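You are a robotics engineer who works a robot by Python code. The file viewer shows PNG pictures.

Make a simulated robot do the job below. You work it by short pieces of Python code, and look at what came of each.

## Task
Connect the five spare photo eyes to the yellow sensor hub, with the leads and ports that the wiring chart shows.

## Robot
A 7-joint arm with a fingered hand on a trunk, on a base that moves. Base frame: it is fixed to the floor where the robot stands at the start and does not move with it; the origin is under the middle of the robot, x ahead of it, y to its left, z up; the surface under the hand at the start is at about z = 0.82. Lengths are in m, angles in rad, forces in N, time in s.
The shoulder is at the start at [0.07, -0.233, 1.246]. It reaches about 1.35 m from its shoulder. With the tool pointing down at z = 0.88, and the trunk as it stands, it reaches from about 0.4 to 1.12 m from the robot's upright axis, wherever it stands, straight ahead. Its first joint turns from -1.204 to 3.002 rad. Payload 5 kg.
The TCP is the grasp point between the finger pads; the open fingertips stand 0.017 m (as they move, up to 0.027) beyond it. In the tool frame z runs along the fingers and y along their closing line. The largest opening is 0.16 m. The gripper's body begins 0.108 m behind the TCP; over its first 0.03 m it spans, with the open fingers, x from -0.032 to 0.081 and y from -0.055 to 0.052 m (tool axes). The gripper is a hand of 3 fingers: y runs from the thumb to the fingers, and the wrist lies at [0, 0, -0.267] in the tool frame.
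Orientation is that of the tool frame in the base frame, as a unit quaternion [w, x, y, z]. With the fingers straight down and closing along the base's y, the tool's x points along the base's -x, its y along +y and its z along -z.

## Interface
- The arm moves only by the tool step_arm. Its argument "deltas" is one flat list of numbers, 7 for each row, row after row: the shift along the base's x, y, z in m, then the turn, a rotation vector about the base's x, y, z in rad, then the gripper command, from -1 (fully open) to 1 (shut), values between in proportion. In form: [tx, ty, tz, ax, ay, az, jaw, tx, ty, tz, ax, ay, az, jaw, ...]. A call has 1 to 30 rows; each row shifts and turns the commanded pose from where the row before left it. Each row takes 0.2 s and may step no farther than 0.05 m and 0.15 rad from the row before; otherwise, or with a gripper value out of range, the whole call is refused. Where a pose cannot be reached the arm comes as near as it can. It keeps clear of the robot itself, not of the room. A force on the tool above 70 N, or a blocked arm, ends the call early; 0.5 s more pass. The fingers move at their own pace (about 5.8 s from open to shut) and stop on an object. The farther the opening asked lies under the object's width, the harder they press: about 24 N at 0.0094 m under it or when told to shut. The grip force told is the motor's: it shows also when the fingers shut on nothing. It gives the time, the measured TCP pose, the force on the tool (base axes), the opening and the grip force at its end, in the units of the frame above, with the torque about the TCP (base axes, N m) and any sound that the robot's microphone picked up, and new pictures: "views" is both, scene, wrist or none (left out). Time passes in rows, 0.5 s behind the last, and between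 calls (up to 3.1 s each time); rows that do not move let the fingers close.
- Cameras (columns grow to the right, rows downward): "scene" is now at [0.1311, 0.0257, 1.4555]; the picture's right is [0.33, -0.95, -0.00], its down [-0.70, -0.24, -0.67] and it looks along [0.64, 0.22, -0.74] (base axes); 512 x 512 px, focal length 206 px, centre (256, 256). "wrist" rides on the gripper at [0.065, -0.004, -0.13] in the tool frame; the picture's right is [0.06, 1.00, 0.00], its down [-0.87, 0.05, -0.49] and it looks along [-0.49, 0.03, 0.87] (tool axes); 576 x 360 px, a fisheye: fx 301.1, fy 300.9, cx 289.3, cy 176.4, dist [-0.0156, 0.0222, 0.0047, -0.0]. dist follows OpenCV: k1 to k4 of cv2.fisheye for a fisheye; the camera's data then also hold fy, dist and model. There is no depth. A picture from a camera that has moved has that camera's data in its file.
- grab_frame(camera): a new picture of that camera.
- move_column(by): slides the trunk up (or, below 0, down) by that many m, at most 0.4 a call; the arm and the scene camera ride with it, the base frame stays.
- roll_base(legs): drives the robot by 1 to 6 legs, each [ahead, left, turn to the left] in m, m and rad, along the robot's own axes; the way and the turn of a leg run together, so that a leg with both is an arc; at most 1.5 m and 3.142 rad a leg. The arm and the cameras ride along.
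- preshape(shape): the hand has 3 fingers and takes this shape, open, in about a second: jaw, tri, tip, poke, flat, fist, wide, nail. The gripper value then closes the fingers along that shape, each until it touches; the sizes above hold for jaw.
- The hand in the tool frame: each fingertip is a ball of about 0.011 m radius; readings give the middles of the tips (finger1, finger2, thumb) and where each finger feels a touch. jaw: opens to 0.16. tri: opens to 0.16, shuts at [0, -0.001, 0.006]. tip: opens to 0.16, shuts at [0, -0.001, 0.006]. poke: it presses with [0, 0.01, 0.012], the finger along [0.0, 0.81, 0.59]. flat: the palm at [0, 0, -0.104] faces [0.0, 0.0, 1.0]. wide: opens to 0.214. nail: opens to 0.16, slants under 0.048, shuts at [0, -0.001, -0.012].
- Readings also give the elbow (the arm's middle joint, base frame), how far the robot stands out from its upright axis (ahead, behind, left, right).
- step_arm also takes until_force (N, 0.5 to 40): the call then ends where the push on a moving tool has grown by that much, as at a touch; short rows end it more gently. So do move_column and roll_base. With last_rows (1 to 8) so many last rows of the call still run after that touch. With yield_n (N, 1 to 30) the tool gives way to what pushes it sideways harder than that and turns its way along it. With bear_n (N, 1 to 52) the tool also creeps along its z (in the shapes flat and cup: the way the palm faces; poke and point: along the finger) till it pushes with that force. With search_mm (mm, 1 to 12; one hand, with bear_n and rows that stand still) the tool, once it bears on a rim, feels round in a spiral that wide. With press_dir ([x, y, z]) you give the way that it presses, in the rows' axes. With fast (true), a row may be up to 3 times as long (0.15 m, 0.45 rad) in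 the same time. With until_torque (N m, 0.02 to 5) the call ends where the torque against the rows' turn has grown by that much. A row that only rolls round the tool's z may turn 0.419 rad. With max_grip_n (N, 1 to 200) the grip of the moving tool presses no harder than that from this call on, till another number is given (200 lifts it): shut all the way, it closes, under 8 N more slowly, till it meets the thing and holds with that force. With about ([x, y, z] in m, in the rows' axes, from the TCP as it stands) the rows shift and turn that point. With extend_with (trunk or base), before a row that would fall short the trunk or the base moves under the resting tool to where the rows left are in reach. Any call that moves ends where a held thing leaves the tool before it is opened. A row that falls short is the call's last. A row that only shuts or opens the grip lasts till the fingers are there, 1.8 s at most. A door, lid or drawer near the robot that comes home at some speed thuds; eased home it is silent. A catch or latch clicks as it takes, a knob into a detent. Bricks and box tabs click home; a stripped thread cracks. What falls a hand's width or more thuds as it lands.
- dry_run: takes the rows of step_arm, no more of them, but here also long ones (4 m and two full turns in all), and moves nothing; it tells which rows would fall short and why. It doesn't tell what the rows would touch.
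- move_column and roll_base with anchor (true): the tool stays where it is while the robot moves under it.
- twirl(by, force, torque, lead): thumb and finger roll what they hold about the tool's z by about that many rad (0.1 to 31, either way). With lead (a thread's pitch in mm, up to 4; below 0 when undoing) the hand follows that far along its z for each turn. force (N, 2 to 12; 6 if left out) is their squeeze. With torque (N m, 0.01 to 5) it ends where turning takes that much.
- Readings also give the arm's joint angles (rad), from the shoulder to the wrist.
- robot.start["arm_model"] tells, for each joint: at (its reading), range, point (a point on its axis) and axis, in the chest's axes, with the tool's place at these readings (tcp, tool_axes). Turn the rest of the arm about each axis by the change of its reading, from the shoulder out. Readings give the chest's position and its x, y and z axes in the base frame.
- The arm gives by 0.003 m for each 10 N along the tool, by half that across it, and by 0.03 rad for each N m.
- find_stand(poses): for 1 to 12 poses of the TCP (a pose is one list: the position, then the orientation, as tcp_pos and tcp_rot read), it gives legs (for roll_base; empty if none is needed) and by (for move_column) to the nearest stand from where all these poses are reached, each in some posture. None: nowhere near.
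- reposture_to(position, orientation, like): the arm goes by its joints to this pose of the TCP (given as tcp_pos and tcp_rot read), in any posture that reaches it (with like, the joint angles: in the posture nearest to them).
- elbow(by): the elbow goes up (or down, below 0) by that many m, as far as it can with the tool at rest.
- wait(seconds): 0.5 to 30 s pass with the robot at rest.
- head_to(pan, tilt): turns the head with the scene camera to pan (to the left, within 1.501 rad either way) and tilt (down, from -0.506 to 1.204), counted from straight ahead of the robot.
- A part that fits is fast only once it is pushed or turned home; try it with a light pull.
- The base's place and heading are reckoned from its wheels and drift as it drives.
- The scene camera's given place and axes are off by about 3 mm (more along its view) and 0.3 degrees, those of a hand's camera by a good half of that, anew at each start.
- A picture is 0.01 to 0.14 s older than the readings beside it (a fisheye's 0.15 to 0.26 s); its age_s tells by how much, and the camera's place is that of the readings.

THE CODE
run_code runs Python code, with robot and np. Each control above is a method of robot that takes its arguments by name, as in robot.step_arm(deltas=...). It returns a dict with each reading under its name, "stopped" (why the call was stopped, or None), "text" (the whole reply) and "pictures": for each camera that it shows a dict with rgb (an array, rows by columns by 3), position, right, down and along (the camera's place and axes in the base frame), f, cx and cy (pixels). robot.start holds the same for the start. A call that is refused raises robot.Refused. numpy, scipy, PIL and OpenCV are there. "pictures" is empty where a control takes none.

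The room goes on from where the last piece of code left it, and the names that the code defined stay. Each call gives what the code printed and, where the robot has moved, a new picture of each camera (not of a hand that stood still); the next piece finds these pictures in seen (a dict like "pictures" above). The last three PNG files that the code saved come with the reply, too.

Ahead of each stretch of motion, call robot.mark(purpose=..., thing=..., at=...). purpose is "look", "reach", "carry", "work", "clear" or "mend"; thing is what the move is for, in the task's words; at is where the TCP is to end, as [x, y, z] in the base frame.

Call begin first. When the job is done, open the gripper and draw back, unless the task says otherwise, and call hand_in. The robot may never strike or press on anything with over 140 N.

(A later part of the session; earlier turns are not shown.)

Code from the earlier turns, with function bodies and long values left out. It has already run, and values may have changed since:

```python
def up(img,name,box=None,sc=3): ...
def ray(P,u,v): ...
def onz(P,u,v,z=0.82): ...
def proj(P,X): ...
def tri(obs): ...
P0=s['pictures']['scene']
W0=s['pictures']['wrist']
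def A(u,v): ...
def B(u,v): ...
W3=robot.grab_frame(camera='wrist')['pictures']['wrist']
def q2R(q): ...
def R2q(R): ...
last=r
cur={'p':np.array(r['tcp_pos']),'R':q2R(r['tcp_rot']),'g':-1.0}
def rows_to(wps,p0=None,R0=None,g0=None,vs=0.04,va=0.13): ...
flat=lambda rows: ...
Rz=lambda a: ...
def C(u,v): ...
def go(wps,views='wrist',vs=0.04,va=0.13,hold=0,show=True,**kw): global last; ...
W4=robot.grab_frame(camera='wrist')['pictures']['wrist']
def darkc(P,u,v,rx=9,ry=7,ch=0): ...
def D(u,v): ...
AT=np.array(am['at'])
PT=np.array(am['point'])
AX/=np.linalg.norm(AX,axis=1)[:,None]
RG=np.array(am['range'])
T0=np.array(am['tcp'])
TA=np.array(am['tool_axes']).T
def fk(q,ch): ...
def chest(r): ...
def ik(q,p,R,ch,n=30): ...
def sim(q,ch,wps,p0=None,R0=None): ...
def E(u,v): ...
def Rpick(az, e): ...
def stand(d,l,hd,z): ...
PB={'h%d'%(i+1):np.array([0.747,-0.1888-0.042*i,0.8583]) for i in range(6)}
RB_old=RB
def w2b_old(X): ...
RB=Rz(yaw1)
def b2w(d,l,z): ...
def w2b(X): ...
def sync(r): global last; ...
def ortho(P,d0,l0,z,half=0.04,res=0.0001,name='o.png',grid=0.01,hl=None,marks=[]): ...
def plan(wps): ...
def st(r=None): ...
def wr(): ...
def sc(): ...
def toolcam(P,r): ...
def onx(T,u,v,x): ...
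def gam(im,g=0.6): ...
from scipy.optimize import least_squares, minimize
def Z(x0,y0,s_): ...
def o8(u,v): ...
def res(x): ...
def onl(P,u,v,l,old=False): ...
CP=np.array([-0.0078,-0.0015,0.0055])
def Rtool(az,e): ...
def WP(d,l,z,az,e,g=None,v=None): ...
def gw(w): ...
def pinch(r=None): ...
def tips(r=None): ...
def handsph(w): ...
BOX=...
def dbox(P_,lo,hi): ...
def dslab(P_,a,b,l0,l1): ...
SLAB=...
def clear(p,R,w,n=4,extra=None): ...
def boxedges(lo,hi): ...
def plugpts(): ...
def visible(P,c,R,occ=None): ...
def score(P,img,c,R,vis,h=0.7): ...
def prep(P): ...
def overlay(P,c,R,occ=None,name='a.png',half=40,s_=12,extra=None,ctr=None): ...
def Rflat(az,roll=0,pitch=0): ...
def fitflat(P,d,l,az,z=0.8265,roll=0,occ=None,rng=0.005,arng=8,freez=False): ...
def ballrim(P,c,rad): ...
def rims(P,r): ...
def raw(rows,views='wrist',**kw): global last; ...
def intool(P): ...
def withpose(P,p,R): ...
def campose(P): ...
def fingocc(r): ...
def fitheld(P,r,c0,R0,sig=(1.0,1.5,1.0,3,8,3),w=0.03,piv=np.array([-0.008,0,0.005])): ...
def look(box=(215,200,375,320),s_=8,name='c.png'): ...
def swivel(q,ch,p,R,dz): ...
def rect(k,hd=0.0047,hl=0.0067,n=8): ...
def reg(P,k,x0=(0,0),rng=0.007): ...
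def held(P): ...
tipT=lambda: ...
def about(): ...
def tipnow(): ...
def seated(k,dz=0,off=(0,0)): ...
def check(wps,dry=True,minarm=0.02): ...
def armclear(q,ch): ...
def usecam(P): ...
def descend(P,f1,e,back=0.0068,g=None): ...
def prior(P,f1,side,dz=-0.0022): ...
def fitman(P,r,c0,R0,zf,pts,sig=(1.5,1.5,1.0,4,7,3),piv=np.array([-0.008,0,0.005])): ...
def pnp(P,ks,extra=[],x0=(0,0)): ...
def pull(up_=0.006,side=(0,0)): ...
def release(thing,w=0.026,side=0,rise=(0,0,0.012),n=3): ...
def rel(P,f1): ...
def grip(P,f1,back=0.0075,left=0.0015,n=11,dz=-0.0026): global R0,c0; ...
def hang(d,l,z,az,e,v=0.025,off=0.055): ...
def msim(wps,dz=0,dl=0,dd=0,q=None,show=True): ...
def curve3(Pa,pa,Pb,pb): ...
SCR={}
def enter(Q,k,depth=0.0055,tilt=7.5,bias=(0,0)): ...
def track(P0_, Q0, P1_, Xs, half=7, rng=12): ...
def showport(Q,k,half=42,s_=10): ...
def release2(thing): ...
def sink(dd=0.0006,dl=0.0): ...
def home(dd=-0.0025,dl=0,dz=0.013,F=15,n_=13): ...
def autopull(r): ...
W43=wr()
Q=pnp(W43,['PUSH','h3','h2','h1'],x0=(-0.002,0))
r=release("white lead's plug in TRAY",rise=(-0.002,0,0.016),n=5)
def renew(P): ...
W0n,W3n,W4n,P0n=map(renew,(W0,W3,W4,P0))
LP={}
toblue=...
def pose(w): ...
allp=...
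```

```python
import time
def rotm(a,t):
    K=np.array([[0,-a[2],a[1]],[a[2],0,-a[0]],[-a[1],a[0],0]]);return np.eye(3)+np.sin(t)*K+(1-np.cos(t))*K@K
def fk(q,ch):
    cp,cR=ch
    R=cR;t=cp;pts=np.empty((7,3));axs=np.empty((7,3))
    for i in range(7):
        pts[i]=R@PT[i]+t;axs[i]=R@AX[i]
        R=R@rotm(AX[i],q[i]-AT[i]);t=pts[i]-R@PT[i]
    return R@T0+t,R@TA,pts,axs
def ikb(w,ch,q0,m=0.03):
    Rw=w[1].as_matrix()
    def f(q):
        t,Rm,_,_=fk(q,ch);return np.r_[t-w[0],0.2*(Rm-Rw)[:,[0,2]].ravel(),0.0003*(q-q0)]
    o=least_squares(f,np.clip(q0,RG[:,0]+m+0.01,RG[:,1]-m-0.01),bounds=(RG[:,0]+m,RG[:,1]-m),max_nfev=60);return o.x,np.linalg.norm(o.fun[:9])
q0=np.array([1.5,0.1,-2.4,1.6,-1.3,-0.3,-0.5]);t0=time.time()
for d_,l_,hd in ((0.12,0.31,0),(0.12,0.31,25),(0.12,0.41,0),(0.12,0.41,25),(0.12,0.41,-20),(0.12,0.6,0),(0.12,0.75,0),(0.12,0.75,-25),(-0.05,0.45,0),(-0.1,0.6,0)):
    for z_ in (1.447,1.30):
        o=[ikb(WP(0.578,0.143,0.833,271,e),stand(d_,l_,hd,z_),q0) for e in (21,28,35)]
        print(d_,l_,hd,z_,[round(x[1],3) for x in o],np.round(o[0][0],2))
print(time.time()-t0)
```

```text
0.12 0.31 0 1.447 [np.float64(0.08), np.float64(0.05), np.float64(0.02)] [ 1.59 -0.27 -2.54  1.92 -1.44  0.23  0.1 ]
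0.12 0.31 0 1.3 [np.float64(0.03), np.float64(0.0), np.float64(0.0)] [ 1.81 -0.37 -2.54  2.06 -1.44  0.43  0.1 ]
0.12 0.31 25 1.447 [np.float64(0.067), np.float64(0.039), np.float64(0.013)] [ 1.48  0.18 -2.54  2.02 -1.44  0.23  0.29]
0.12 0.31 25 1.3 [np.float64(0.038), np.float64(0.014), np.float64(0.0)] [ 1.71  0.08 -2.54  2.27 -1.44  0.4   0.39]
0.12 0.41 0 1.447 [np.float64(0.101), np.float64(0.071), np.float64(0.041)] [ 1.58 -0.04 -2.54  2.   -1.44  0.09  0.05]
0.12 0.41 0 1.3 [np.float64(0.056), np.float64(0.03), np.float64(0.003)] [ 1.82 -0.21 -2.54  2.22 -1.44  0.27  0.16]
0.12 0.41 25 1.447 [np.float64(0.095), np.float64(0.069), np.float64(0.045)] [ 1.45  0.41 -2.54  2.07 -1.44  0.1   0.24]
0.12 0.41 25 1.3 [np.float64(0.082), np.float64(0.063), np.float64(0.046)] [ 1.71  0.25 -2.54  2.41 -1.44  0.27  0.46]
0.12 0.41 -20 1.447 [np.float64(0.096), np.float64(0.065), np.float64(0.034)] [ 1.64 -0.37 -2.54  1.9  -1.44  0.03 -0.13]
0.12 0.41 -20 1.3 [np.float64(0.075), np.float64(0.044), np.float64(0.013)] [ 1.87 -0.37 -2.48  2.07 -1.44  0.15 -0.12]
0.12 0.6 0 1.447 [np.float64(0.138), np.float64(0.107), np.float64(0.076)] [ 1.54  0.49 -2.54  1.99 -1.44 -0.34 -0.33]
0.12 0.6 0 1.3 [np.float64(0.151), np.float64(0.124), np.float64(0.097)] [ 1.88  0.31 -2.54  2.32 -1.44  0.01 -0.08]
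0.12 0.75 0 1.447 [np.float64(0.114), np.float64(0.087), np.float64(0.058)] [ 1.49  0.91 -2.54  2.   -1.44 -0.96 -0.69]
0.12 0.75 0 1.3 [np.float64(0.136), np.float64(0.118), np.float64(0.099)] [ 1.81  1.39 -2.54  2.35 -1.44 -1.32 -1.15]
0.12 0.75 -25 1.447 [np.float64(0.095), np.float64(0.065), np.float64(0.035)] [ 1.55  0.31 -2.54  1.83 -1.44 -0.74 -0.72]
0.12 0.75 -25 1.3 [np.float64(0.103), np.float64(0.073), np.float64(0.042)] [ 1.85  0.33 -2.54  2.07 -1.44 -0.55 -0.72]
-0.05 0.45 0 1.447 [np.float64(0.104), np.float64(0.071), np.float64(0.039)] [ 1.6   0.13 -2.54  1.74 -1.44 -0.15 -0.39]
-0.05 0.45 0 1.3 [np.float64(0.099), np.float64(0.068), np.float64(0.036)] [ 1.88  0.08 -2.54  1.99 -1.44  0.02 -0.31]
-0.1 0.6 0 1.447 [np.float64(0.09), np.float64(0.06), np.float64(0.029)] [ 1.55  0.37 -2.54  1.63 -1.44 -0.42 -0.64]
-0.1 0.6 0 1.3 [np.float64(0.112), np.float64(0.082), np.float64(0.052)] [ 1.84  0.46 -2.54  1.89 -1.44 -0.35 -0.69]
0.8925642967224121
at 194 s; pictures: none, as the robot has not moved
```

```python
import inspect
print(BOX);print(SLAB);print(LP);print(PB);print(SCR)
S=robot.grab_frame(camera='scene')['pictures']['scene']
from PIL import Image
Image.fromarray(S['rgb']).resize((1280,1280),Image.LANCZOS).save('s.png')
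W=robot.grab_frame(camera='wrist')['pictures']['wrist']
Image.fromarray(W['rgb']).resize((1440,900),Image.LANCZOS).save('w.png')
print(last['text'])
```

```text
{'table': ((0.46, -0.56, 0.7), (1.06, 1.8, 0.82)), 'wall': ((1.08, -2, 0), (1.3, 3, 3)), 'hub': ((0.708, -0.424, 0.82), (0.765, -0.164, 0.8583)), 'tray': ((0.705, -0.072, 0.82), (0.822, 0.06, 0.855)), 'rack': ((-0.6, -1.05, 0), (0.54, -0.62, 1.61)), 'fhead': ((0.668, 0.138, 0.82), (0.745, 0.353, 0.86)), 'motor': ((0.745, 0.272, 0.82), (0.812, 0.313, 0.872)), 'GATE': ((0.796, np.float64(-0.1677), 0.82), (0.835, np.float64(-0.1197), 0.9028)), 'BELT': ((0.796, np.float64(-0.2427), 0.82), (0.835, np.float64(-0.1947), 0.9028)), 'TRAY': ((0.796, np.float64(-0.3177), 0.82), (0.835, np.float64(-0.26969999999999994), 0.9028)), 'PUSH': ((0.796, np.float64(-0.3927), 0.82), (0.835, np.float64(-0.34469999999999995), 0.9028)), 'EXIT': ((0.796, np.float64(-0.4677), 0.82), (0.835, np.float64(-0.41969999999999996), 0.9028)), 'plugEXIT': ((0.81, -0.453, 0.9), (0.823, -0.435, 0.94)), 'plugh5': ((0.741, -0.366, 0.85), (0.753, -0.348, 0.884)), 'winframe': ((1.06, 0.02, 0.85), (1.2, 1.8, 3)), 'plugh6': ((0.741, -0.408, 0.85), (0.753, -0.39, 0.884)), 'plugTRAY': ((0.81, -0.303, 0.9), (0.823, -0.285, 0.94)), 'fhead2': ((0.685, 0.165, 0.82), (0.74, 0.328, 0.95)), 'wheel': ((0.67, 0.405, 0.82), (0.73, 0.466, 0.857)), 'blk1': ((0.526, 0.545, 0.82), (0.557, 0.615, 0.85)), 'ring': ((0.626, 0.54, 0.82), (0.655, 0.625, 0.84)), 'holder': ((0.724, 0.541, 0.82), (0.778, 0.75, 0.885))}
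{'board': ((0.487, 0.82), (0.637, 1.089), -0.36, 0.063), 'gus1': ((0.667, 0.82), (0.6, 1.02), -0.026, -0.02), 'gus2': ((0.667, 0.82), (0.605, 1.03), -0.278, -0.272), 'chart': ((0.849, 0.82), (0.995, 1.09), -0.005, 0.42), 'spare': ((0.865, 0.82), (1.0, 1.09), 0.69, 1.12)}
{'blueL': array([ 0.5774,  0.5675,  0.8255, 88.9605,  6.4625]), 'redL': array([ 0.4966,  0.5442,  0.8255, 90.4247,  6.6324]), 'blueR': array([  0.5782,   0.136 ,   0.8255, -88.7392,   6.2068]), 'redR': array([  0.5085,   0.1125,   0.8255, -88.9318,   5.8914]), 'orL': array([ 0.8251,  0.5623,  0.8255, 84.2992,  8.2673]), 'orR': array([  0.7914,   0.1343,   0.8255, -95.7212,   8.3771])}
{'h1': array([ 0.747 , -0.1888,  0.8568]), 'h2': array([ 0.747 , -0.2308,  0.8568]), 'h3': array([ 0.747 , -0.2728,  0.8568]), 'h4': array([ 0.747 , -0.3148,  0.8568]), 'h5': array([ 0.747 , -0.3568,  0.8568]), 'h6': array([ 0.747 , -0.3988,  0.8568]), 'GATE': array([ 0.8162, -0.1437,  0.9013]), 'BELT': array([ 0.8162, -0.2187,  0.9013]), 'TRAY': array([ 0.8162, -0.2937,  0.9013]), 'PUSH': array([ 0.8162, -0.3687,  0.9013]), 'EXIT': array([ 0.8162, -0.4437,  0.9013])}
{'FL': array([ 0.7191, -0.1059,  0.8219]), 'FR': array([ 0.7176, -0.4823,  0.8232])}
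t: 193.7
tcp_pos: [0.8418, -0.1401, 1.0037]
tcp_rot: [0.178, -0.314, 0.933, 0.003]
wrist_force: [-0.2, 1.0, -1.0]
moment: [0.0, 0.03, -0.02]
width: 0.0269
finger_force: 0.1
shape: tip
fingertips: [[0.0157, 0.0238, 0.0068], [-0.0156, 0.0232, 0.0066], [0.0004, -0.0241, 0.0047]]
joint angles: [1.733, 1.464, -1.967, 1.909, -0.997, -0.161, -0.066]
elbow: [0.3712, -0.4059, 1.4467]
joints allow a turn about the tool's z of: [2.967, -2.793]
trunk travel left (down, up): [-0.837, 0.103]
robot x, y, heading: [0.0577, 0.3372, 0.193]
stands out: [0.706, 0.28, 0.28, 0.879]
chest position: [0.0649, 0.3308, 1.4459]
chest axes: [[0.982, 0.189, -0.0024], [-0.189, 0.982, 0.0062], [0.0035, -0.0056, 1.0]]
head pan, tilt: [-0.302, 0.85]
at 194 s; pictures: s.png, w.png
```

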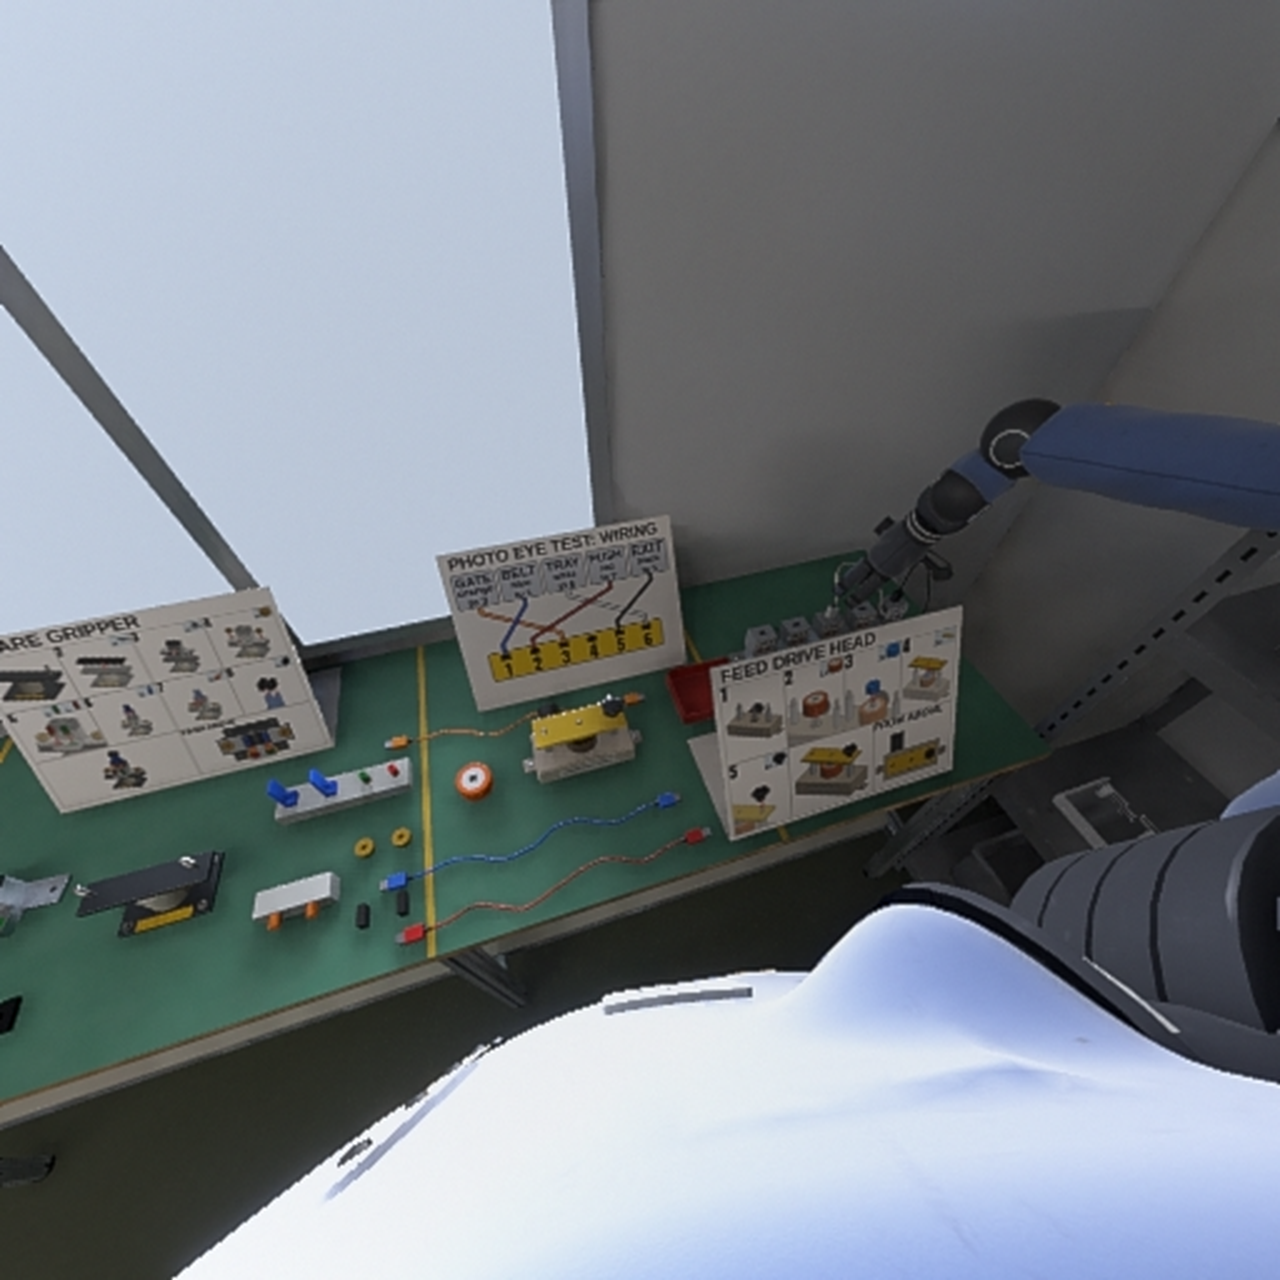

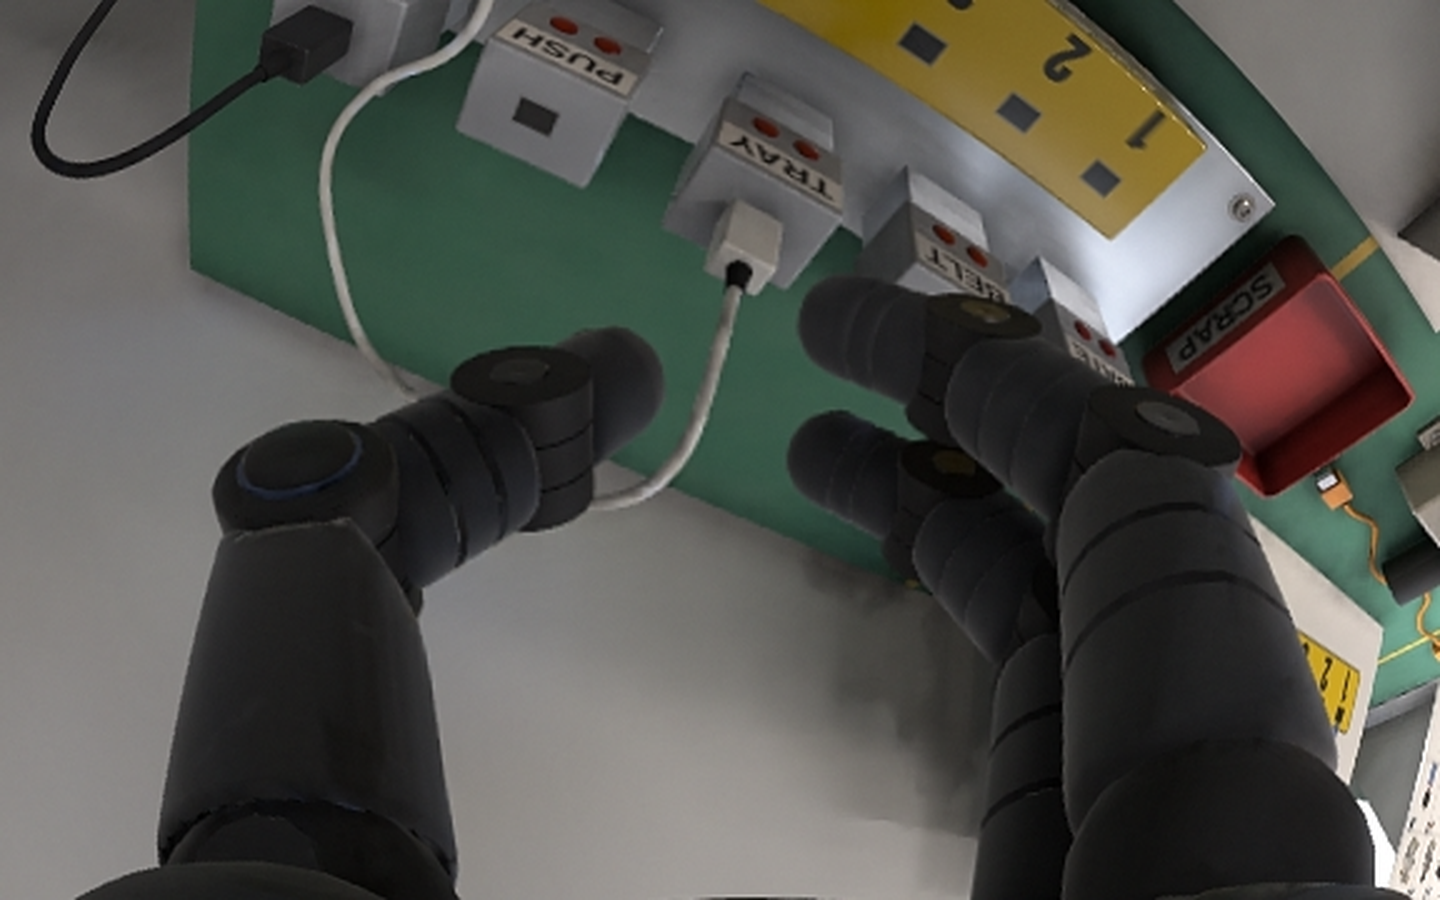

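```python
print(RG.T)
ch=chest(last);cb=w2b(ch[0]);print(cb)
print([ (np.round(w2b(w[0]),3)) for w in toblue])
q0=np.array(last['joint angles'])
for z in (1.446,1.35,1.3,1.25,1.2,1.15,1.1):
  for e in (21,25,35):
    w=WP(0.578,0.143,0.833,271,e)
    c=(ch[0]+[0,0,z-1.446],ch[1]);out=[]
    rs=np.random.RandomState(1)
    for i in range(8):
        q,er=ikb(w,c,q0 if i==0 else rs.uniform(RG[:,0],RG[:,1]));out.append((round(er,3),list(np.round(q,2)),np.round(w2b(fk(q,c)[2][3]),2),armclear(q,c)))
    out.sort(key=lambda x:x[0]);print(z,e,out[0][0],np.array(out[0][1]),out[0][2],out[0][3])
```

```text
[[-1.1519 -0.4014 -2.5656  0.0349 -1.4661 -2.0071 -3.002 ]
 [ 2.9671  2.5656  2.5656  2.5133  1.4661  2.0071  3.002 ]]
[0.1179 0.3076 1.4459]
[array([ 0.792, -0.273,  1.134]), array([ 0.716, -0.006,  1.207]), array([0.601, 0.187, 1.089]), array([0.582, 0.171, 0.939]), array([0.58 , 0.145, 0.842])]
1.446 21 0.082 [ 1.6  -0.26 -2.54  1.92 -1.44  0.23  0.09] [0.72 0.24 1.43] [0.267 0.295 0.63 ]
1.446 25 0.064 [ 1.59 -0.25 -2.54  1.92 -1.44  0.2   0.09] [0.72 0.23 1.43] [0.261 0.293 0.63 ]
1.446 35 0.021 [ 1.57 -0.21 -2.54  1.92 -1.44  0.14  0.09] [0.73 0.22 1.42] [0.248 0.288 0.63 ]
1.35 21 0.048 [ 1.75 -0.37 -2.54  2.04 -1.44  0.36  0.13] [0.7  0.3  1.41] [0.28  0.319 0.63 ]
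1.35 25 0.032 [ 1.74 -0.34 -2.54  2.03 -1.44  0.34  0.12] [0.7  0.29 1.41] [0.273 0.313 0.63 ]
1.35 35 0.0 [ 1.73 -0.27 -2.51  2.05 -1.44  0.26  0.12] [0.72 0.24 1.4 ] [0.254 0.298 0.63 ]
1.3 21 0.032 [ 1.82 -0.37 -2.54  2.07 -1.44  0.43  0.1 ] [0.69 0.3  1.4 ] [0.273 0.325 0.63 ]
1.3 25 0.014 [ 1.81 -0.37 -2.54  2.06 -1.44  0.42  0.1 ] [0.69 0.3  1.4 ] [0.272 0.325 0.63 ]
1.3 35 0.0 [ 1.82 -0.25 -2.46  2.12 -1.43  0.31  0.12] [0.71 0.24 1.41] [0.251 0.304 0.63 ]
1.25 21 0.025 [ 1.9  -0.37 -2.52  2.1  -1.44  0.49  0.07] [0.68 0.3  1.39] [0.257 0.335 0.63 ]
1.25 25 0.008 [ 1.9  -0.37 -2.51  2.11 -1.44  0.48  0.08] [0.68 0.3  1.39] [0.258 0.336 0.63 ]
1.25 35 0.0 [ 1.91 -0.24 -2.41  2.18 -1.44  0.37  0.11] [0.7  0.23 1.41] [0.242 0.315 0.63 ]
1.2 21 0.021 [ 2.   -0.37 -2.47  2.16 -1.44  0.55  0.05] [0.66 0.3  1.39] [0.248 0.352 0.63 ]
1.2 25 0.004 [ 2.   -0.37 -2.46  2.16 -1.44  0.53  0.06] [0.66 0.3  1.39] [0.249 0.353 0.63 ]
1.2 35 0.0 [ 2.01 -0.22 -2.36  2.23 -1.44  0.43  0.08] [0.68 0.22 1.41] [0.23  0.331 0.63 ]
1.15 21 0.017 [ 2.11 -0.37 -2.43  2.21 -1.44  0.6   0.01] [0.64 0.3  1.39] [0.243 0.376 0.63 ]
1.15 25 0.0 [ 2.11 -0.37 -2.41  2.21 -1.44  0.59  0.02] [0.64 0.3  1.39] [0.243 0.376 0.63 ]
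1.15 35 0.0 [ 2.11 -0.2  -2.31  2.27 -1.44  0.5   0.05] [0.66 0.21 1.41] [0.221 0.353 0.63 ]
1.1 21 0.012 [ 2.22 -0.37 -2.39  2.24 -1.44  0.66 -0.04] [0.61 0.3  1.39] [0.241 0.406 0.63 ]
1.1 25 0.0 [ 2.22 -0.35 -2.37  2.25 -1.44  0.65 -0.03] [0.61 0.29 1.39] [0.238 0.403 0.63 ]
1.1 35 0.0 [ 2.22 -0.18 -2.28  2.3  -1.43  0.57 -0.  ] [0.63 0.2  1.41] [0.217 0.383 0.63 ]
at 194 s; pictures: none, as the robot has not moved
```

```python
print(CP)
S=look((280,195,400,285),10)
```

```text
[-0.0078 -0.0015  0.0055]
at 194 s; pictures: c.png
```

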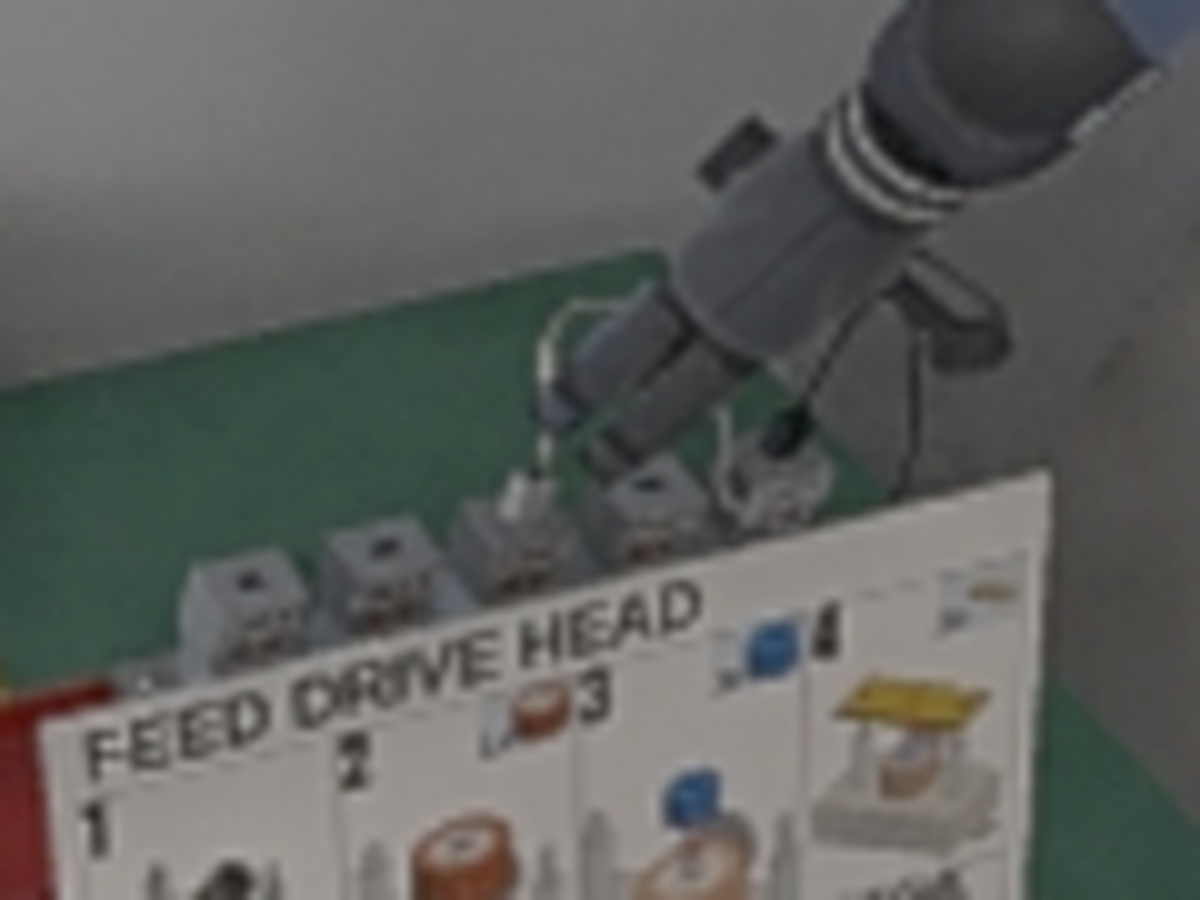

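```python
pa=[((280+u/10)*2.5,(195+v/10)*2.5) for u,v in [(540,470),(545,400),(548,335),(570,305),(620,305),(722,410),(725,480)]]
pb=[(738,275),(720,360),(700,440),(660,490),(600,505),(500,460),(410,390),(360,330),(330,240),(325,170),(350,110),(400,75),(460,45),(485,10)]
curve3(S,pa,W,pb)
for e in (110,115,118,121,124):
    for k in ('BELT','GATE','PUSH'):
        w=WP(0.812,PB[k][1]-0.003,0.922,184,e);q,er=ikb(w,ch,q0)
        print(e,k,clear(w[0],w[1],0.02,4),round(er,3),np.round(q,2),armclear(q,ch))
for dl in (0,-0.05,-0.1,-0.15,-0.2):
  for z in (1.446,1.35,1.25):
    c=(ch[0]+RB.apply([0,dl,z-1.446]),ch[1])
    print(dl,z,[round(ikb(WP(0.578,0.143,0.833,271,e),c,np.array([1.73,-0.27,-2.51,2.05,-1.4,0.26,0.12]))[1],3) for e in (21,25,30,35,40)])
```

```text
(835.0, 605.0) [array([ 0.821, -0.293,  0.93 ]), array([ 1.119, -0.592,  0.555])]
(836.25, 587.5) [array([ 0.831, -0.29 ,  0.968]), array([ 1.094, -0.547,  0.662])]
(837.0, 571.25) [array([ 0.854, -0.299,  0.989]), array([ 1.025, -0.463,  0.802])]
(842.5, 563.75) [array([ 0.887, -0.337,  0.971]), array([ 0.89 , -0.34 ,  0.968]), array([ 0.895, -0.345,  0.963]), array([ 0.898, -0.348,  0.959]), array([ 0.902, -0.351,  0.956]), array([ 0.905, -0.355,  0.952]), array([ 0.911, -0.361,  0.946]), array([ 0.915, -0.365,  0.942]), array([ 0.924, -0.373,  0.933]), array([ 0.949, -0.397,  0.905])]
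(855.0, 563.75) [array([ 0.889, -0.371,  0.96 ]), array([ 0.894, -0.376,  0.954]), array([ 0.901, -0.383,  0.946]), array([ 0.911, -0.394,  0.934])]
(880.5, 590.0) [array([ 0.757, -0.317,  1.021]), array([ 0.86 , -0.438,  0.894])]
(881.25, 607.5) [array([ 0.817, -0.412,  0.891])]
110 BELT [(0.0039, 'BELT', 10), (0.0139, 'plugTRAY', 1), (0.0202, 'TRAY', 0), (0.0236, 'GATE', 20)] 0.0 [ 1.6   1.32 -2.02  1.92 -0.86 -0.3   0.05] [0.07  0.326 0.095]
110 GATE [(0.0039, 'GATE', 10), (0.0202, 'BELT', 0), (0.0514, 'hub', 10), (0.0573, 'board', 33)] 0.0 [ 1.58  1.23 -2.01  2.   -0.89 -0.38  0.2 ] [0.07  0.326 0.113]
110 PUSH [(0.0039, 'PUSH', 10), (0.0139, 'plugEXIT', 1), (0.02, 'plugTRAY', 21), (0.0202, 'EXIT', 0)] 0.0 [ 1.63  1.42 -2.04  1.72 -0.82 -0.12 -0.21] [0.072 0.326 0.079]
115 BELT [(0.0018, 'BELT', 10), (0.0135, 'plugTRAY', 1), (0.0203, 'TRAY', 0), (0.023, 'GATE', 21)] 0.0 [ 1.57  1.36 -2.02  1.96 -0.75 -0.36 -0.  ] [0.049 0.348 0.088]
115 GATE [(0.0018, 'GATE', 10), (0.0203, 'BELT', 0), (0.0387, 'board', 32), (0.0498, 'hub', 10)] 0.0 [ 1.56  1.27 -2.02  2.03 -0.78 -0.45  0.14] [0.049 0.348 0.104]
115 PUSH [(0.0018, 'PUSH', 10), (0.0135, 'plugEXIT', 1), (0.0203, 'EXIT', 0), (0.0209, 'plugTRAY', 21)] 0.0 [ 1.62  1.47 -2.05  1.76 -0.71 -0.16 -0.24] [0.052 0.348 0.075]
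118 BELT [(0.0005, 'BELT', 10), (0.0133, 'plugTRAY', 1), (0.0203, 'TRAY', 0), (0.0223, 'GATE', 21)] 0.0 [ 1.57  1.38 -2.04  1.98 -0.67 -0.39 -0.04] [0.037 0.36  0.085]
118 GATE [(0.0005, 'GATE', 10), (0.0203, 'BELT', 0), (0.0267, 'board', 32), (0.0489, 'hub', 10)] 0.0 [ 1.54  1.29 -2.03  2.05 -0.71 -0.5   0.1 ] [0.037 0.36  0.1  ]
118 PUSH [(0.0005, 'PUSH', 10), (0.0133, 'plugEXIT', 1), (0.0203, 'EXIT', 0), (0.0212, 'plugTRAY', 21)] 0.0 [ 1.61  1.49 -2.06  1.78 -0.64 -0.17 -0.26] [0.04  0.36  0.073]
121 BELT [(-0.0007, 'BELT', 10), (0.0133, 'plugTRAY', 1), (0.0146, 'board', 32), (0.0203, 'TRAY', 0)] 0.0 [ 1.55  1.4  -2.06  2.   -0.59 -0.42 -0.08] [0.025 0.372 0.082]
121 GATE [(-0.0007, 'GATE', 10), (0.0146, 'board', 32), (0.0203, 'BELT', 0), (0.0481, 'hub', 10)] 0.0 [ 1.53  1.31 -2.04  2.07 -0.63 -0.53  0.05] [0.025 0.372 0.096]
121 PUSH [(-0.0007, 'PUSH', 10), (0.0133, 'plugEXIT', 1), (0.0188, 'board', 32), (0.0203, 'EXIT', 0)] 0.0 [ 1.6   1.51 -2.08  1.79 -0.56 -0.19 -0.29] [0.029 0.372 0.071]
124 BELT [(-0.002, 'BELT', 10), (0.0023, 'board', 32), (0.0132, 'plugTRAY', 1), (0.0203, 'TRAY', 0)] 0.0 [ 1.54  1.42 -2.07  2.01 -0.5  -0.45 -0.12] [0.013 0.384 0.079]
124 GATE [(-0.002, 'GATE', 10), (0.0023, 'board', 32), (0.0203, 'BELT', 0), (0.0474, 'hub', 10)] 0.0 [ 1.51  1.33 -2.05  2.09 -0.53 -0.57 -0.01] [0.013 0.384 0.092]
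124 PUSH [(-0.002, 'PUSH', 10), (0.0079, 'board', 32), (0.0132, 'plugEXIT', 1), (0.0203, 'EXIT', 0)] 0.0 [ 1.59  1.53 -2.09  1.81 -0.48 -0.2  -0.31] [0.018 0.384 0.07 ]
0 1.446 [np.float64(0.082), np.float64(0.064), np.float64(0.043), np.float64(0.021), np.float64(0.0)]
0 1.35 [np.float64(0.048), np.float64(0.032), np.float64(0.011), np.float64(0.0), np.float64(0.0)]
0 1.25 [np.float64(0.025), np.float64(0.008), np.float64(0.0), np.float64(0.0), np.float64(0.0)]
-0.05 1.446 [np.float64(0.075), np.float64(0.058), np.float64(0.036), np.float64(0.014), np.float64(0.0)]
-0.05 1.35 [np.float64(0.052), np.float64(0.034), np.float64(0.013), np.float64(0.0), np.float64(0.0)]
-0.05 1.25 [np.float64(0.045), np.float64(0.028), np.float64(0.006), np.float64(0.0), np.float64(0.0)]
-0.1 1.446 [np.float64(0.078), np.float64(0.06), np.float64(0.038), np.float64(0.017), np.float64(0.0)]
-0.1 1.35 [np.float64(0.072), np.float64(0.055), np.float64(0.033), np.float64(0.012), np.float64(0.0)]
-0.1 1.25 [np.float64(0.065), np.float64(0.048), np.float64(0.026), np.float64(0.005), np.float64(0.0)]
-0.15 1.446 [np.float64(0.097), np.float64(0.08), np.float64(0.059), np.float64(0.037), np.float64(0.016)]
-0.15 1.35 [np.float64(0.092), np.float64(0.075), np.float64(0.054), np.float64(0.032), np.float64(0.011)]
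-0.15 1.25 [np.float64(0.085), np.float64(0.068), np.float64(0.046), np.float64(0.025), np.float64(0.004)]
-0.2 1.446 [np.float64(0.117), np.float64(0.1), np.float64(0.079), np.float64(0.058), np.float64(0.037)]
-0.2 1.35 [np.float64(0.113), np.float64(0.096), np.float64(0.074), np.float64(0.053), np.float64(0.032)]
-0.2 1.25 [np.float64(0.106), np.float64(0.088), np.float64(0.067), np.float64(0.046), np.float64(0.024)]
at 194 s; pictures: none, as the robot has not moved
```

```python
def dry(wps):
    rows,_,_,_=rows_to([w[:3] for w in wps],vs=0.12,va=0.4);return robot.dry_run(deltas=flat(rows[:30]))['text'].split('fingertips')[0].strip()
for dz in (0.12,0.18,0.25,0.32,0.38):
    for e,az in ((21,271),(22,268),(25,271),(30,271)):
        wps=[WP(0.79,-0.275,1.13,190,105),WP(0.71,-0.01,max(1.2,0.9+dz),230,75),WP(0.58,0.145,0.9+dz,az,e),WP(0.578,0.146,0.830+dz,az,e)]
        print(dz,e,az,dry(wps)[:170])
```

```text
0.12 21 271 would fall short: row 8, 9 (row 8: the arm would meet the robot's body; short by 0.015 m and 0.07 rad; no clear posture reaches the last pose from here; it does with the 
0.12 22 268 would fall short: row 8, 9 (row 8: the arm would meet the robot's body; short by 0.009 m and 0.035 rad; no clear posture reaches the last pose from here; it does with the
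0.12 25 271 would fall short: row 9 (row 9: the arm would meet the robot's body; short by 0.071 m and 0.0 rad; no clear posture reaches the last pose from here; it does with the base
0.12 30 271 every row is in reach
0.18 21 271 would fall short: row 8, 9 (row 8: the arm would meet the robot's body; short by 0.013 m and 0.07 rad; no clear posture reaches the last pose from here; it does with the 
0.18 22 268 would fall short: row 8, 9 (row 8: the arm would meet the robot's body; short by 0.008 m and 0.035 rad; no clear posture reaches the last pose from here; it does with the
0.18 25 271 would fall short: row 9 (row 9: the arm would meet the robot's body; short by 0.059 m and 0.0 rad; no clear posture reaches the last pose from here; it does with the base
0.18 30 271 every row is in reach
0.25 21 271 would fall short: row 8, 9 (row 8: the arm would meet the robot's body; short by 0.013 m and 0.07 rad; no clear posture reaches the last pose from here; it does with the 
0.25 22 268 would fall short: row 8, 9 (row 8: the arm would meet the robot's body; short by 0.009 m and 0.052 rad; no clear posture reaches the last pose from here; it does with the
0.25 25 271 would fall short: row 9 (row 9: the arm would meet the robot's body; short by 0.057 m and 0.0 rad; no clear posture reaches the last pose from here; it does with the base
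0.25 30 271 every row is in reach
0.32 21 271 would fall short: row 8, 9 (row 8: the arm would meet the robot's body; short by 0.016 m and 0.087 rad; no clear posture reaches the last pose from here; it does with the
0.32 22 268 would fall short: row 8, 9 (row 8: the arm would meet the robot's body; short by 0.011 m and 0.07 rad; no clear posture reaches the last pose from here; it does with the 
0.32 25 271 would fall short: row 8, 9 (row 8: the arm would meet the robot's body; short by 0.004 m and 0.017 rad; no clear posture reaches the last pose from here; it does with the
0.32 30 271 every row is in reach
0.38 21 271 would fall short: row 8, 9 (row 8: the arm would meet the robot's body; short by 0.02 m and 0.105 rad; no clear posture reaches the last pose from here; it does with the 
0.38 22 268 would fall short: row 8, 9 (row 8: the arm would meet the robot's body; short by 0.016 m and 0.087 rad; no clear posture reaches the last pose from here; it does with the
0.38 25 271 would fall short: row 8, 9 (row 8: the arm would meet the robot's body; short by 0.007 m and 0.035 rad; no clear posture reaches the last pose from here; it does with the
0.38 30 271 every row is in reach
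at 194 s; pictures: scene, wrist
```

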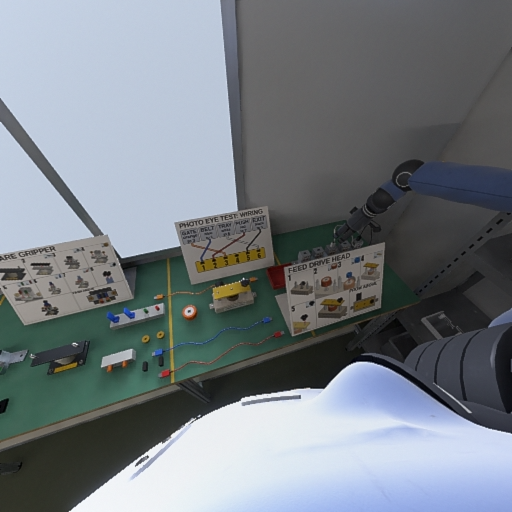

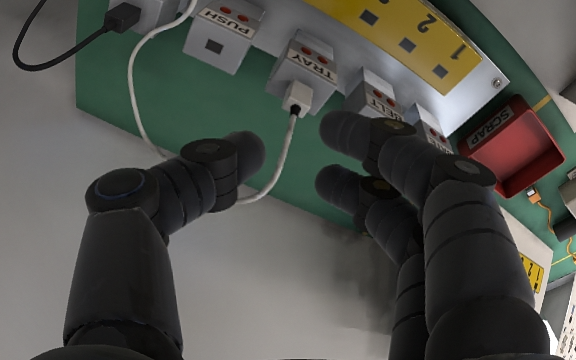

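```python
dz=0.16
for e,az in ((28,271),(30,275),(27,273)):
    wps=[WP(0.79,-0.275,1.13,190,105),WP(0.71,-0.01,1.2,230,75),WP(0.58,0.145,0.9+dz,az,e),WP(0.578,0.146,0.828+dz,az,e)]
    print(dz,e,az,dry(wps)[:120])
toblue=[WP(0.795,-0.285,1.10,187,107,gw(0.026)),WP(0.77,-0.2,1.16,200,97),WP(0.70,0.0,1.18,232,70),WP(0.61,0.13,1.12,262,42),WP(0.578,0.146,1.045,271,30.5)]
msim(toblue)
ok=check(toblue)
w=WP(0.578,0.146,0.834,271,30.5);print(clear(w[0],w[1],0.026,5))
if ok:
    robot.mark(purpose="reach",thing="blue lead's plug",at=list(w[0]))
    r=go(toblue,views='none',va=0.12)
    if not r['stopped']:
        r=robot.move_column(by=-0.16);sync(r);print(r['text']);print(pinch());st()
```

```text
0.16 28 271 every row is in reach
0.16 30 275 every row is in reach
0.16 27 273 every row is in reach
    [ 0.79 -0.29  1.1 ] 0.0 [ 1.86  1.43 -1.88  1.94 -1.26 -0.09 -0.03] [0.234 0.329 0.078]
    [ 0.76 -0.2   1.16] 0.0 [ 2.1   1.27 -2.05  1.99 -1.43  0.11 -0.04] [0.309 0.306 0.103]
    [ 0.7  -0.01  1.19] 0.0 [ 2.19  0.67 -2.24  2.12 -1.46  0.41 -0.06] [0.325 0.284 0.315]
    [0.61 0.13 1.13] 0.0 [ 2.08 -0.02 -2.3   2.2  -1.46  0.48  0.01] [0.297 0.33  0.63 ]
    [0.58 0.15 1.05] 0.0 [ 1.93 -0.3  -2.43  2.16 -1.46  0.44  0.09] [0.291 0.326 0.63 ]
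clear [(0.044, 'board', 0), (0.0645, 'plugTRAY', 10), (0.0763, 'rack', 42), (0.094, 'TRAY', 10), (0.102, 'BELT', 10), (0.1035, 'PUSH', 0)] ik 0.0 [ 1.93 -0.3  -2.42  2.16 -1.46  0.44  0.09]
every row is in reach
[(0.0004, 'table', 0), (0.0192, 'fhead', 1), (0.0362, 'fhead2', 1), (0.0685, 'board', 11), (0.1119, 'wheel', 32)]
stop: None | tcp [0.5464 0.2605 1.0542] err [-0.0021  0.0012 -0.0003] rerr [-0.0008  0.0077  0.0004] F [-0.6, 0.5, 0.2] M [0.01, 0.02, 0.0] w 0.0269 ff 0.1 q [1.929, -0.284, -2.416, 2.18, -1.459, 0.431, 0.105]
    ['fingertips: [[0.0157, 0.0238, 0.0068], [-0.015, 0.0227, 0.0063], [0.0004, -0.0241, 0.0047]]', 'elbow: [0.6391, 0.3986, 1.6048]', "joints allow a turn about the tool's z of: [2.793, -2.618]"]
t: 201.0
tcp_pos: [0.5472, 0.259, 0.8965]
tcp_rot: [0.383, 0.77, -0.404, 0.312]
wrist_force: [0.0, 0.7, 0.2]
moment: [0.01, -0.01, -0.04]
width: 0.0269
finger_force: 0.1
shape: tip
fingertips: [[0.0157, 0.0238, 0.0068], [-0.015, 0.0227, 0.0063], [0.0004, -0.0241, 0.0047]]
joint angles: [1.934, -0.284, -2.417, 2.182, -1.456, 0.435, 0.103]
elbow: [0.6377, 0.3946, 1.4496]
trunk travel left (down, up): [-0.677, 0.263]
robot x, y, heading: [0.0577, 0.3372, 0.193]
stands out: [0.681, 0.28, 0.28, 0.32]
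chest position: [0.0653, 0.3394, 1.2857]
chest axes: [[0.982, 0.189, -0.0039], [-0.189, 0.982, 0.0008], [0.004, 0.0, 1.0]]
head pan, tilt: [-0.302, 0.85]
[0.5765 0.146  0.887 ]
bench tcp [0.5782 0.1467 0.8965] elbow [0.6925 0.263  1.4496] chest z 1.2857
at 201 s; pictures: scene, wrist
```

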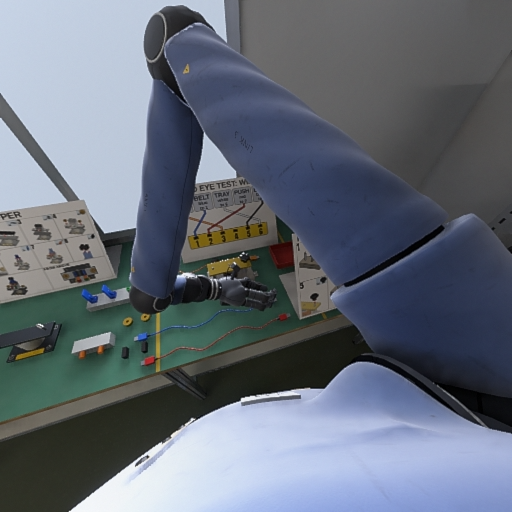

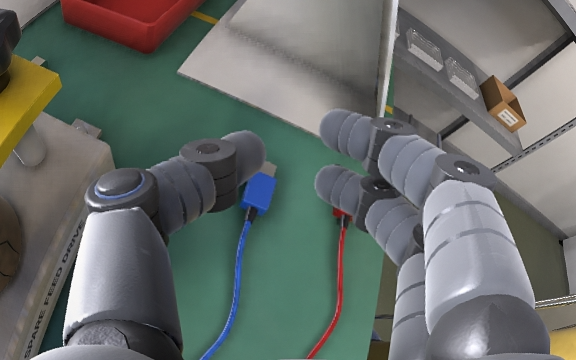

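```python
W=wr();f1=fitflat(W,0.578,0.136,271,z=0.8255,rng=0.008,arng=8);print(f1)
overlay(W,b2w(*f1[:3]),Rflat(f1[3]))
```

```text
[  0.5778   0.1326   0.8255 268.1552   5.3779]
at 201 s; pictures: a.png
```

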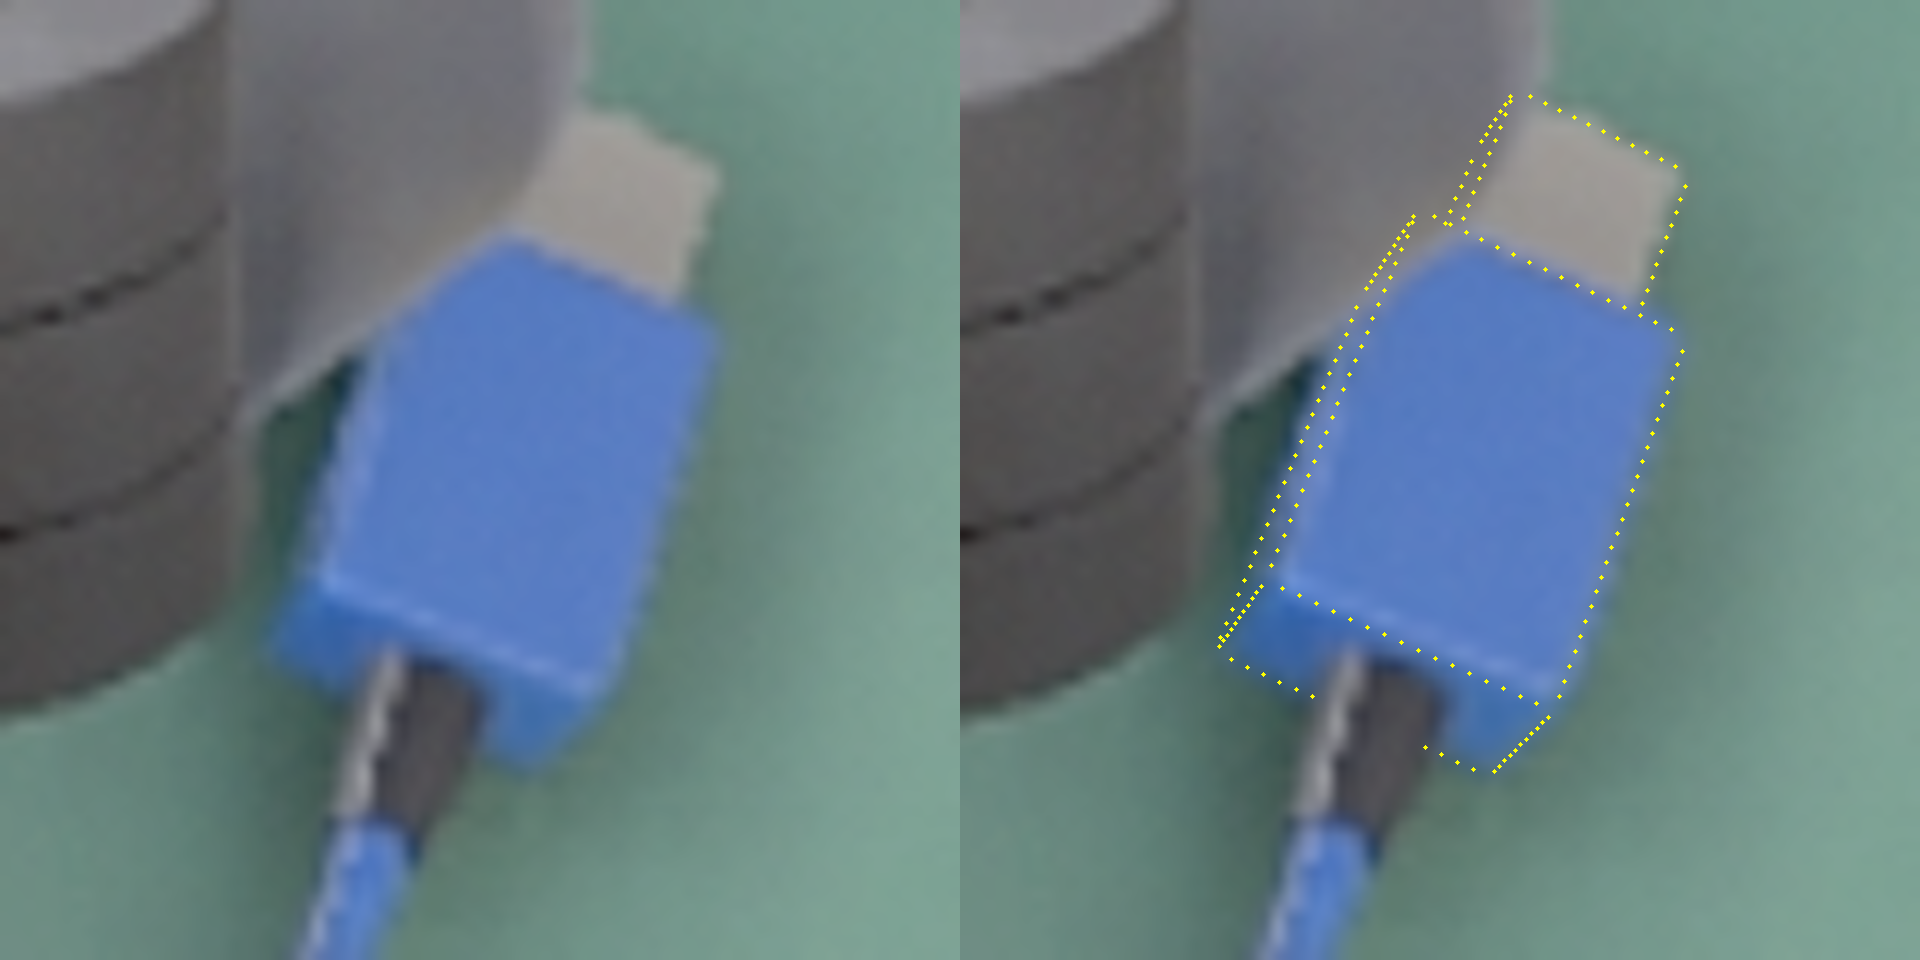

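```python
f1[3]=269.3
r=descend(W,f1,29.5,back=0.0072)
W=wr();f1=fitflat(W,f1[0],f1[1],269.3,z=0.8255,rng=0.003,arng=4);rel(W,f1)
overlay(W,b2w(*f1[:3]),Rflat(f1[3]))
```

```text
clear [(0.0034, 'table', 0), (0.0176, 'fhead', 1), (0.0346, 'fhead2', 1), (0.0576, 'board', 10), (0.1096, 'wheel', 32), (0.1099, 'motor', 30)] ik 0.0 [ 1.84 -0.3  -2.5   2.1  -1.45  0.4   0.11]
every row is in reach
stop: stopped in row 13: the force on the tool changed by as much as was asked; the commanded pose now lies on the row's line, as far along as the tool got | tcp [0.5482 0.2546 0.8441] err [-0.0014  0.0012  0.0066] rerr [ 0.0018  0.0006 -0.0001] F [-0.7, 1.5, 1.8] M [0.02, -0.06, 0.0] w 0.0255 ff 0.0 q [1.864, -0.342, -2.524, 2.11, -1.386, 0.414, 0.133]
    ['fingertips: [[0.0157, 0.0238, 0.0068], [-0.015, 0.0227, 0.0063], [0.0004, -0.0241, 0.0047]]', 'touch: [-, -, [-0.0064, -0.0268, 0.0183]]', 'elbow: [0.6314, 0.4242, 1.4083]', "joints allow a turn about the tool's z of: [2.793, -0.873]", "stopped in row 13: the force on the tool changed by as much as was asked; the commanded pose now lies on the row's line, as far along as the tool got"]
[0.5768 0.1413 0.8346] [[0.5622 0.1248 0.8613]
 [0.5516 0.1396 0.8365]
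 [0.6008 0.1422 0.8341]]
[  0.5764   0.1332   0.8255 270.3855   5.9075] pinch along/left/up [-0.0075  0.0013  0.0077]
at 205 s; pictures: scene, wrist, a.png
```

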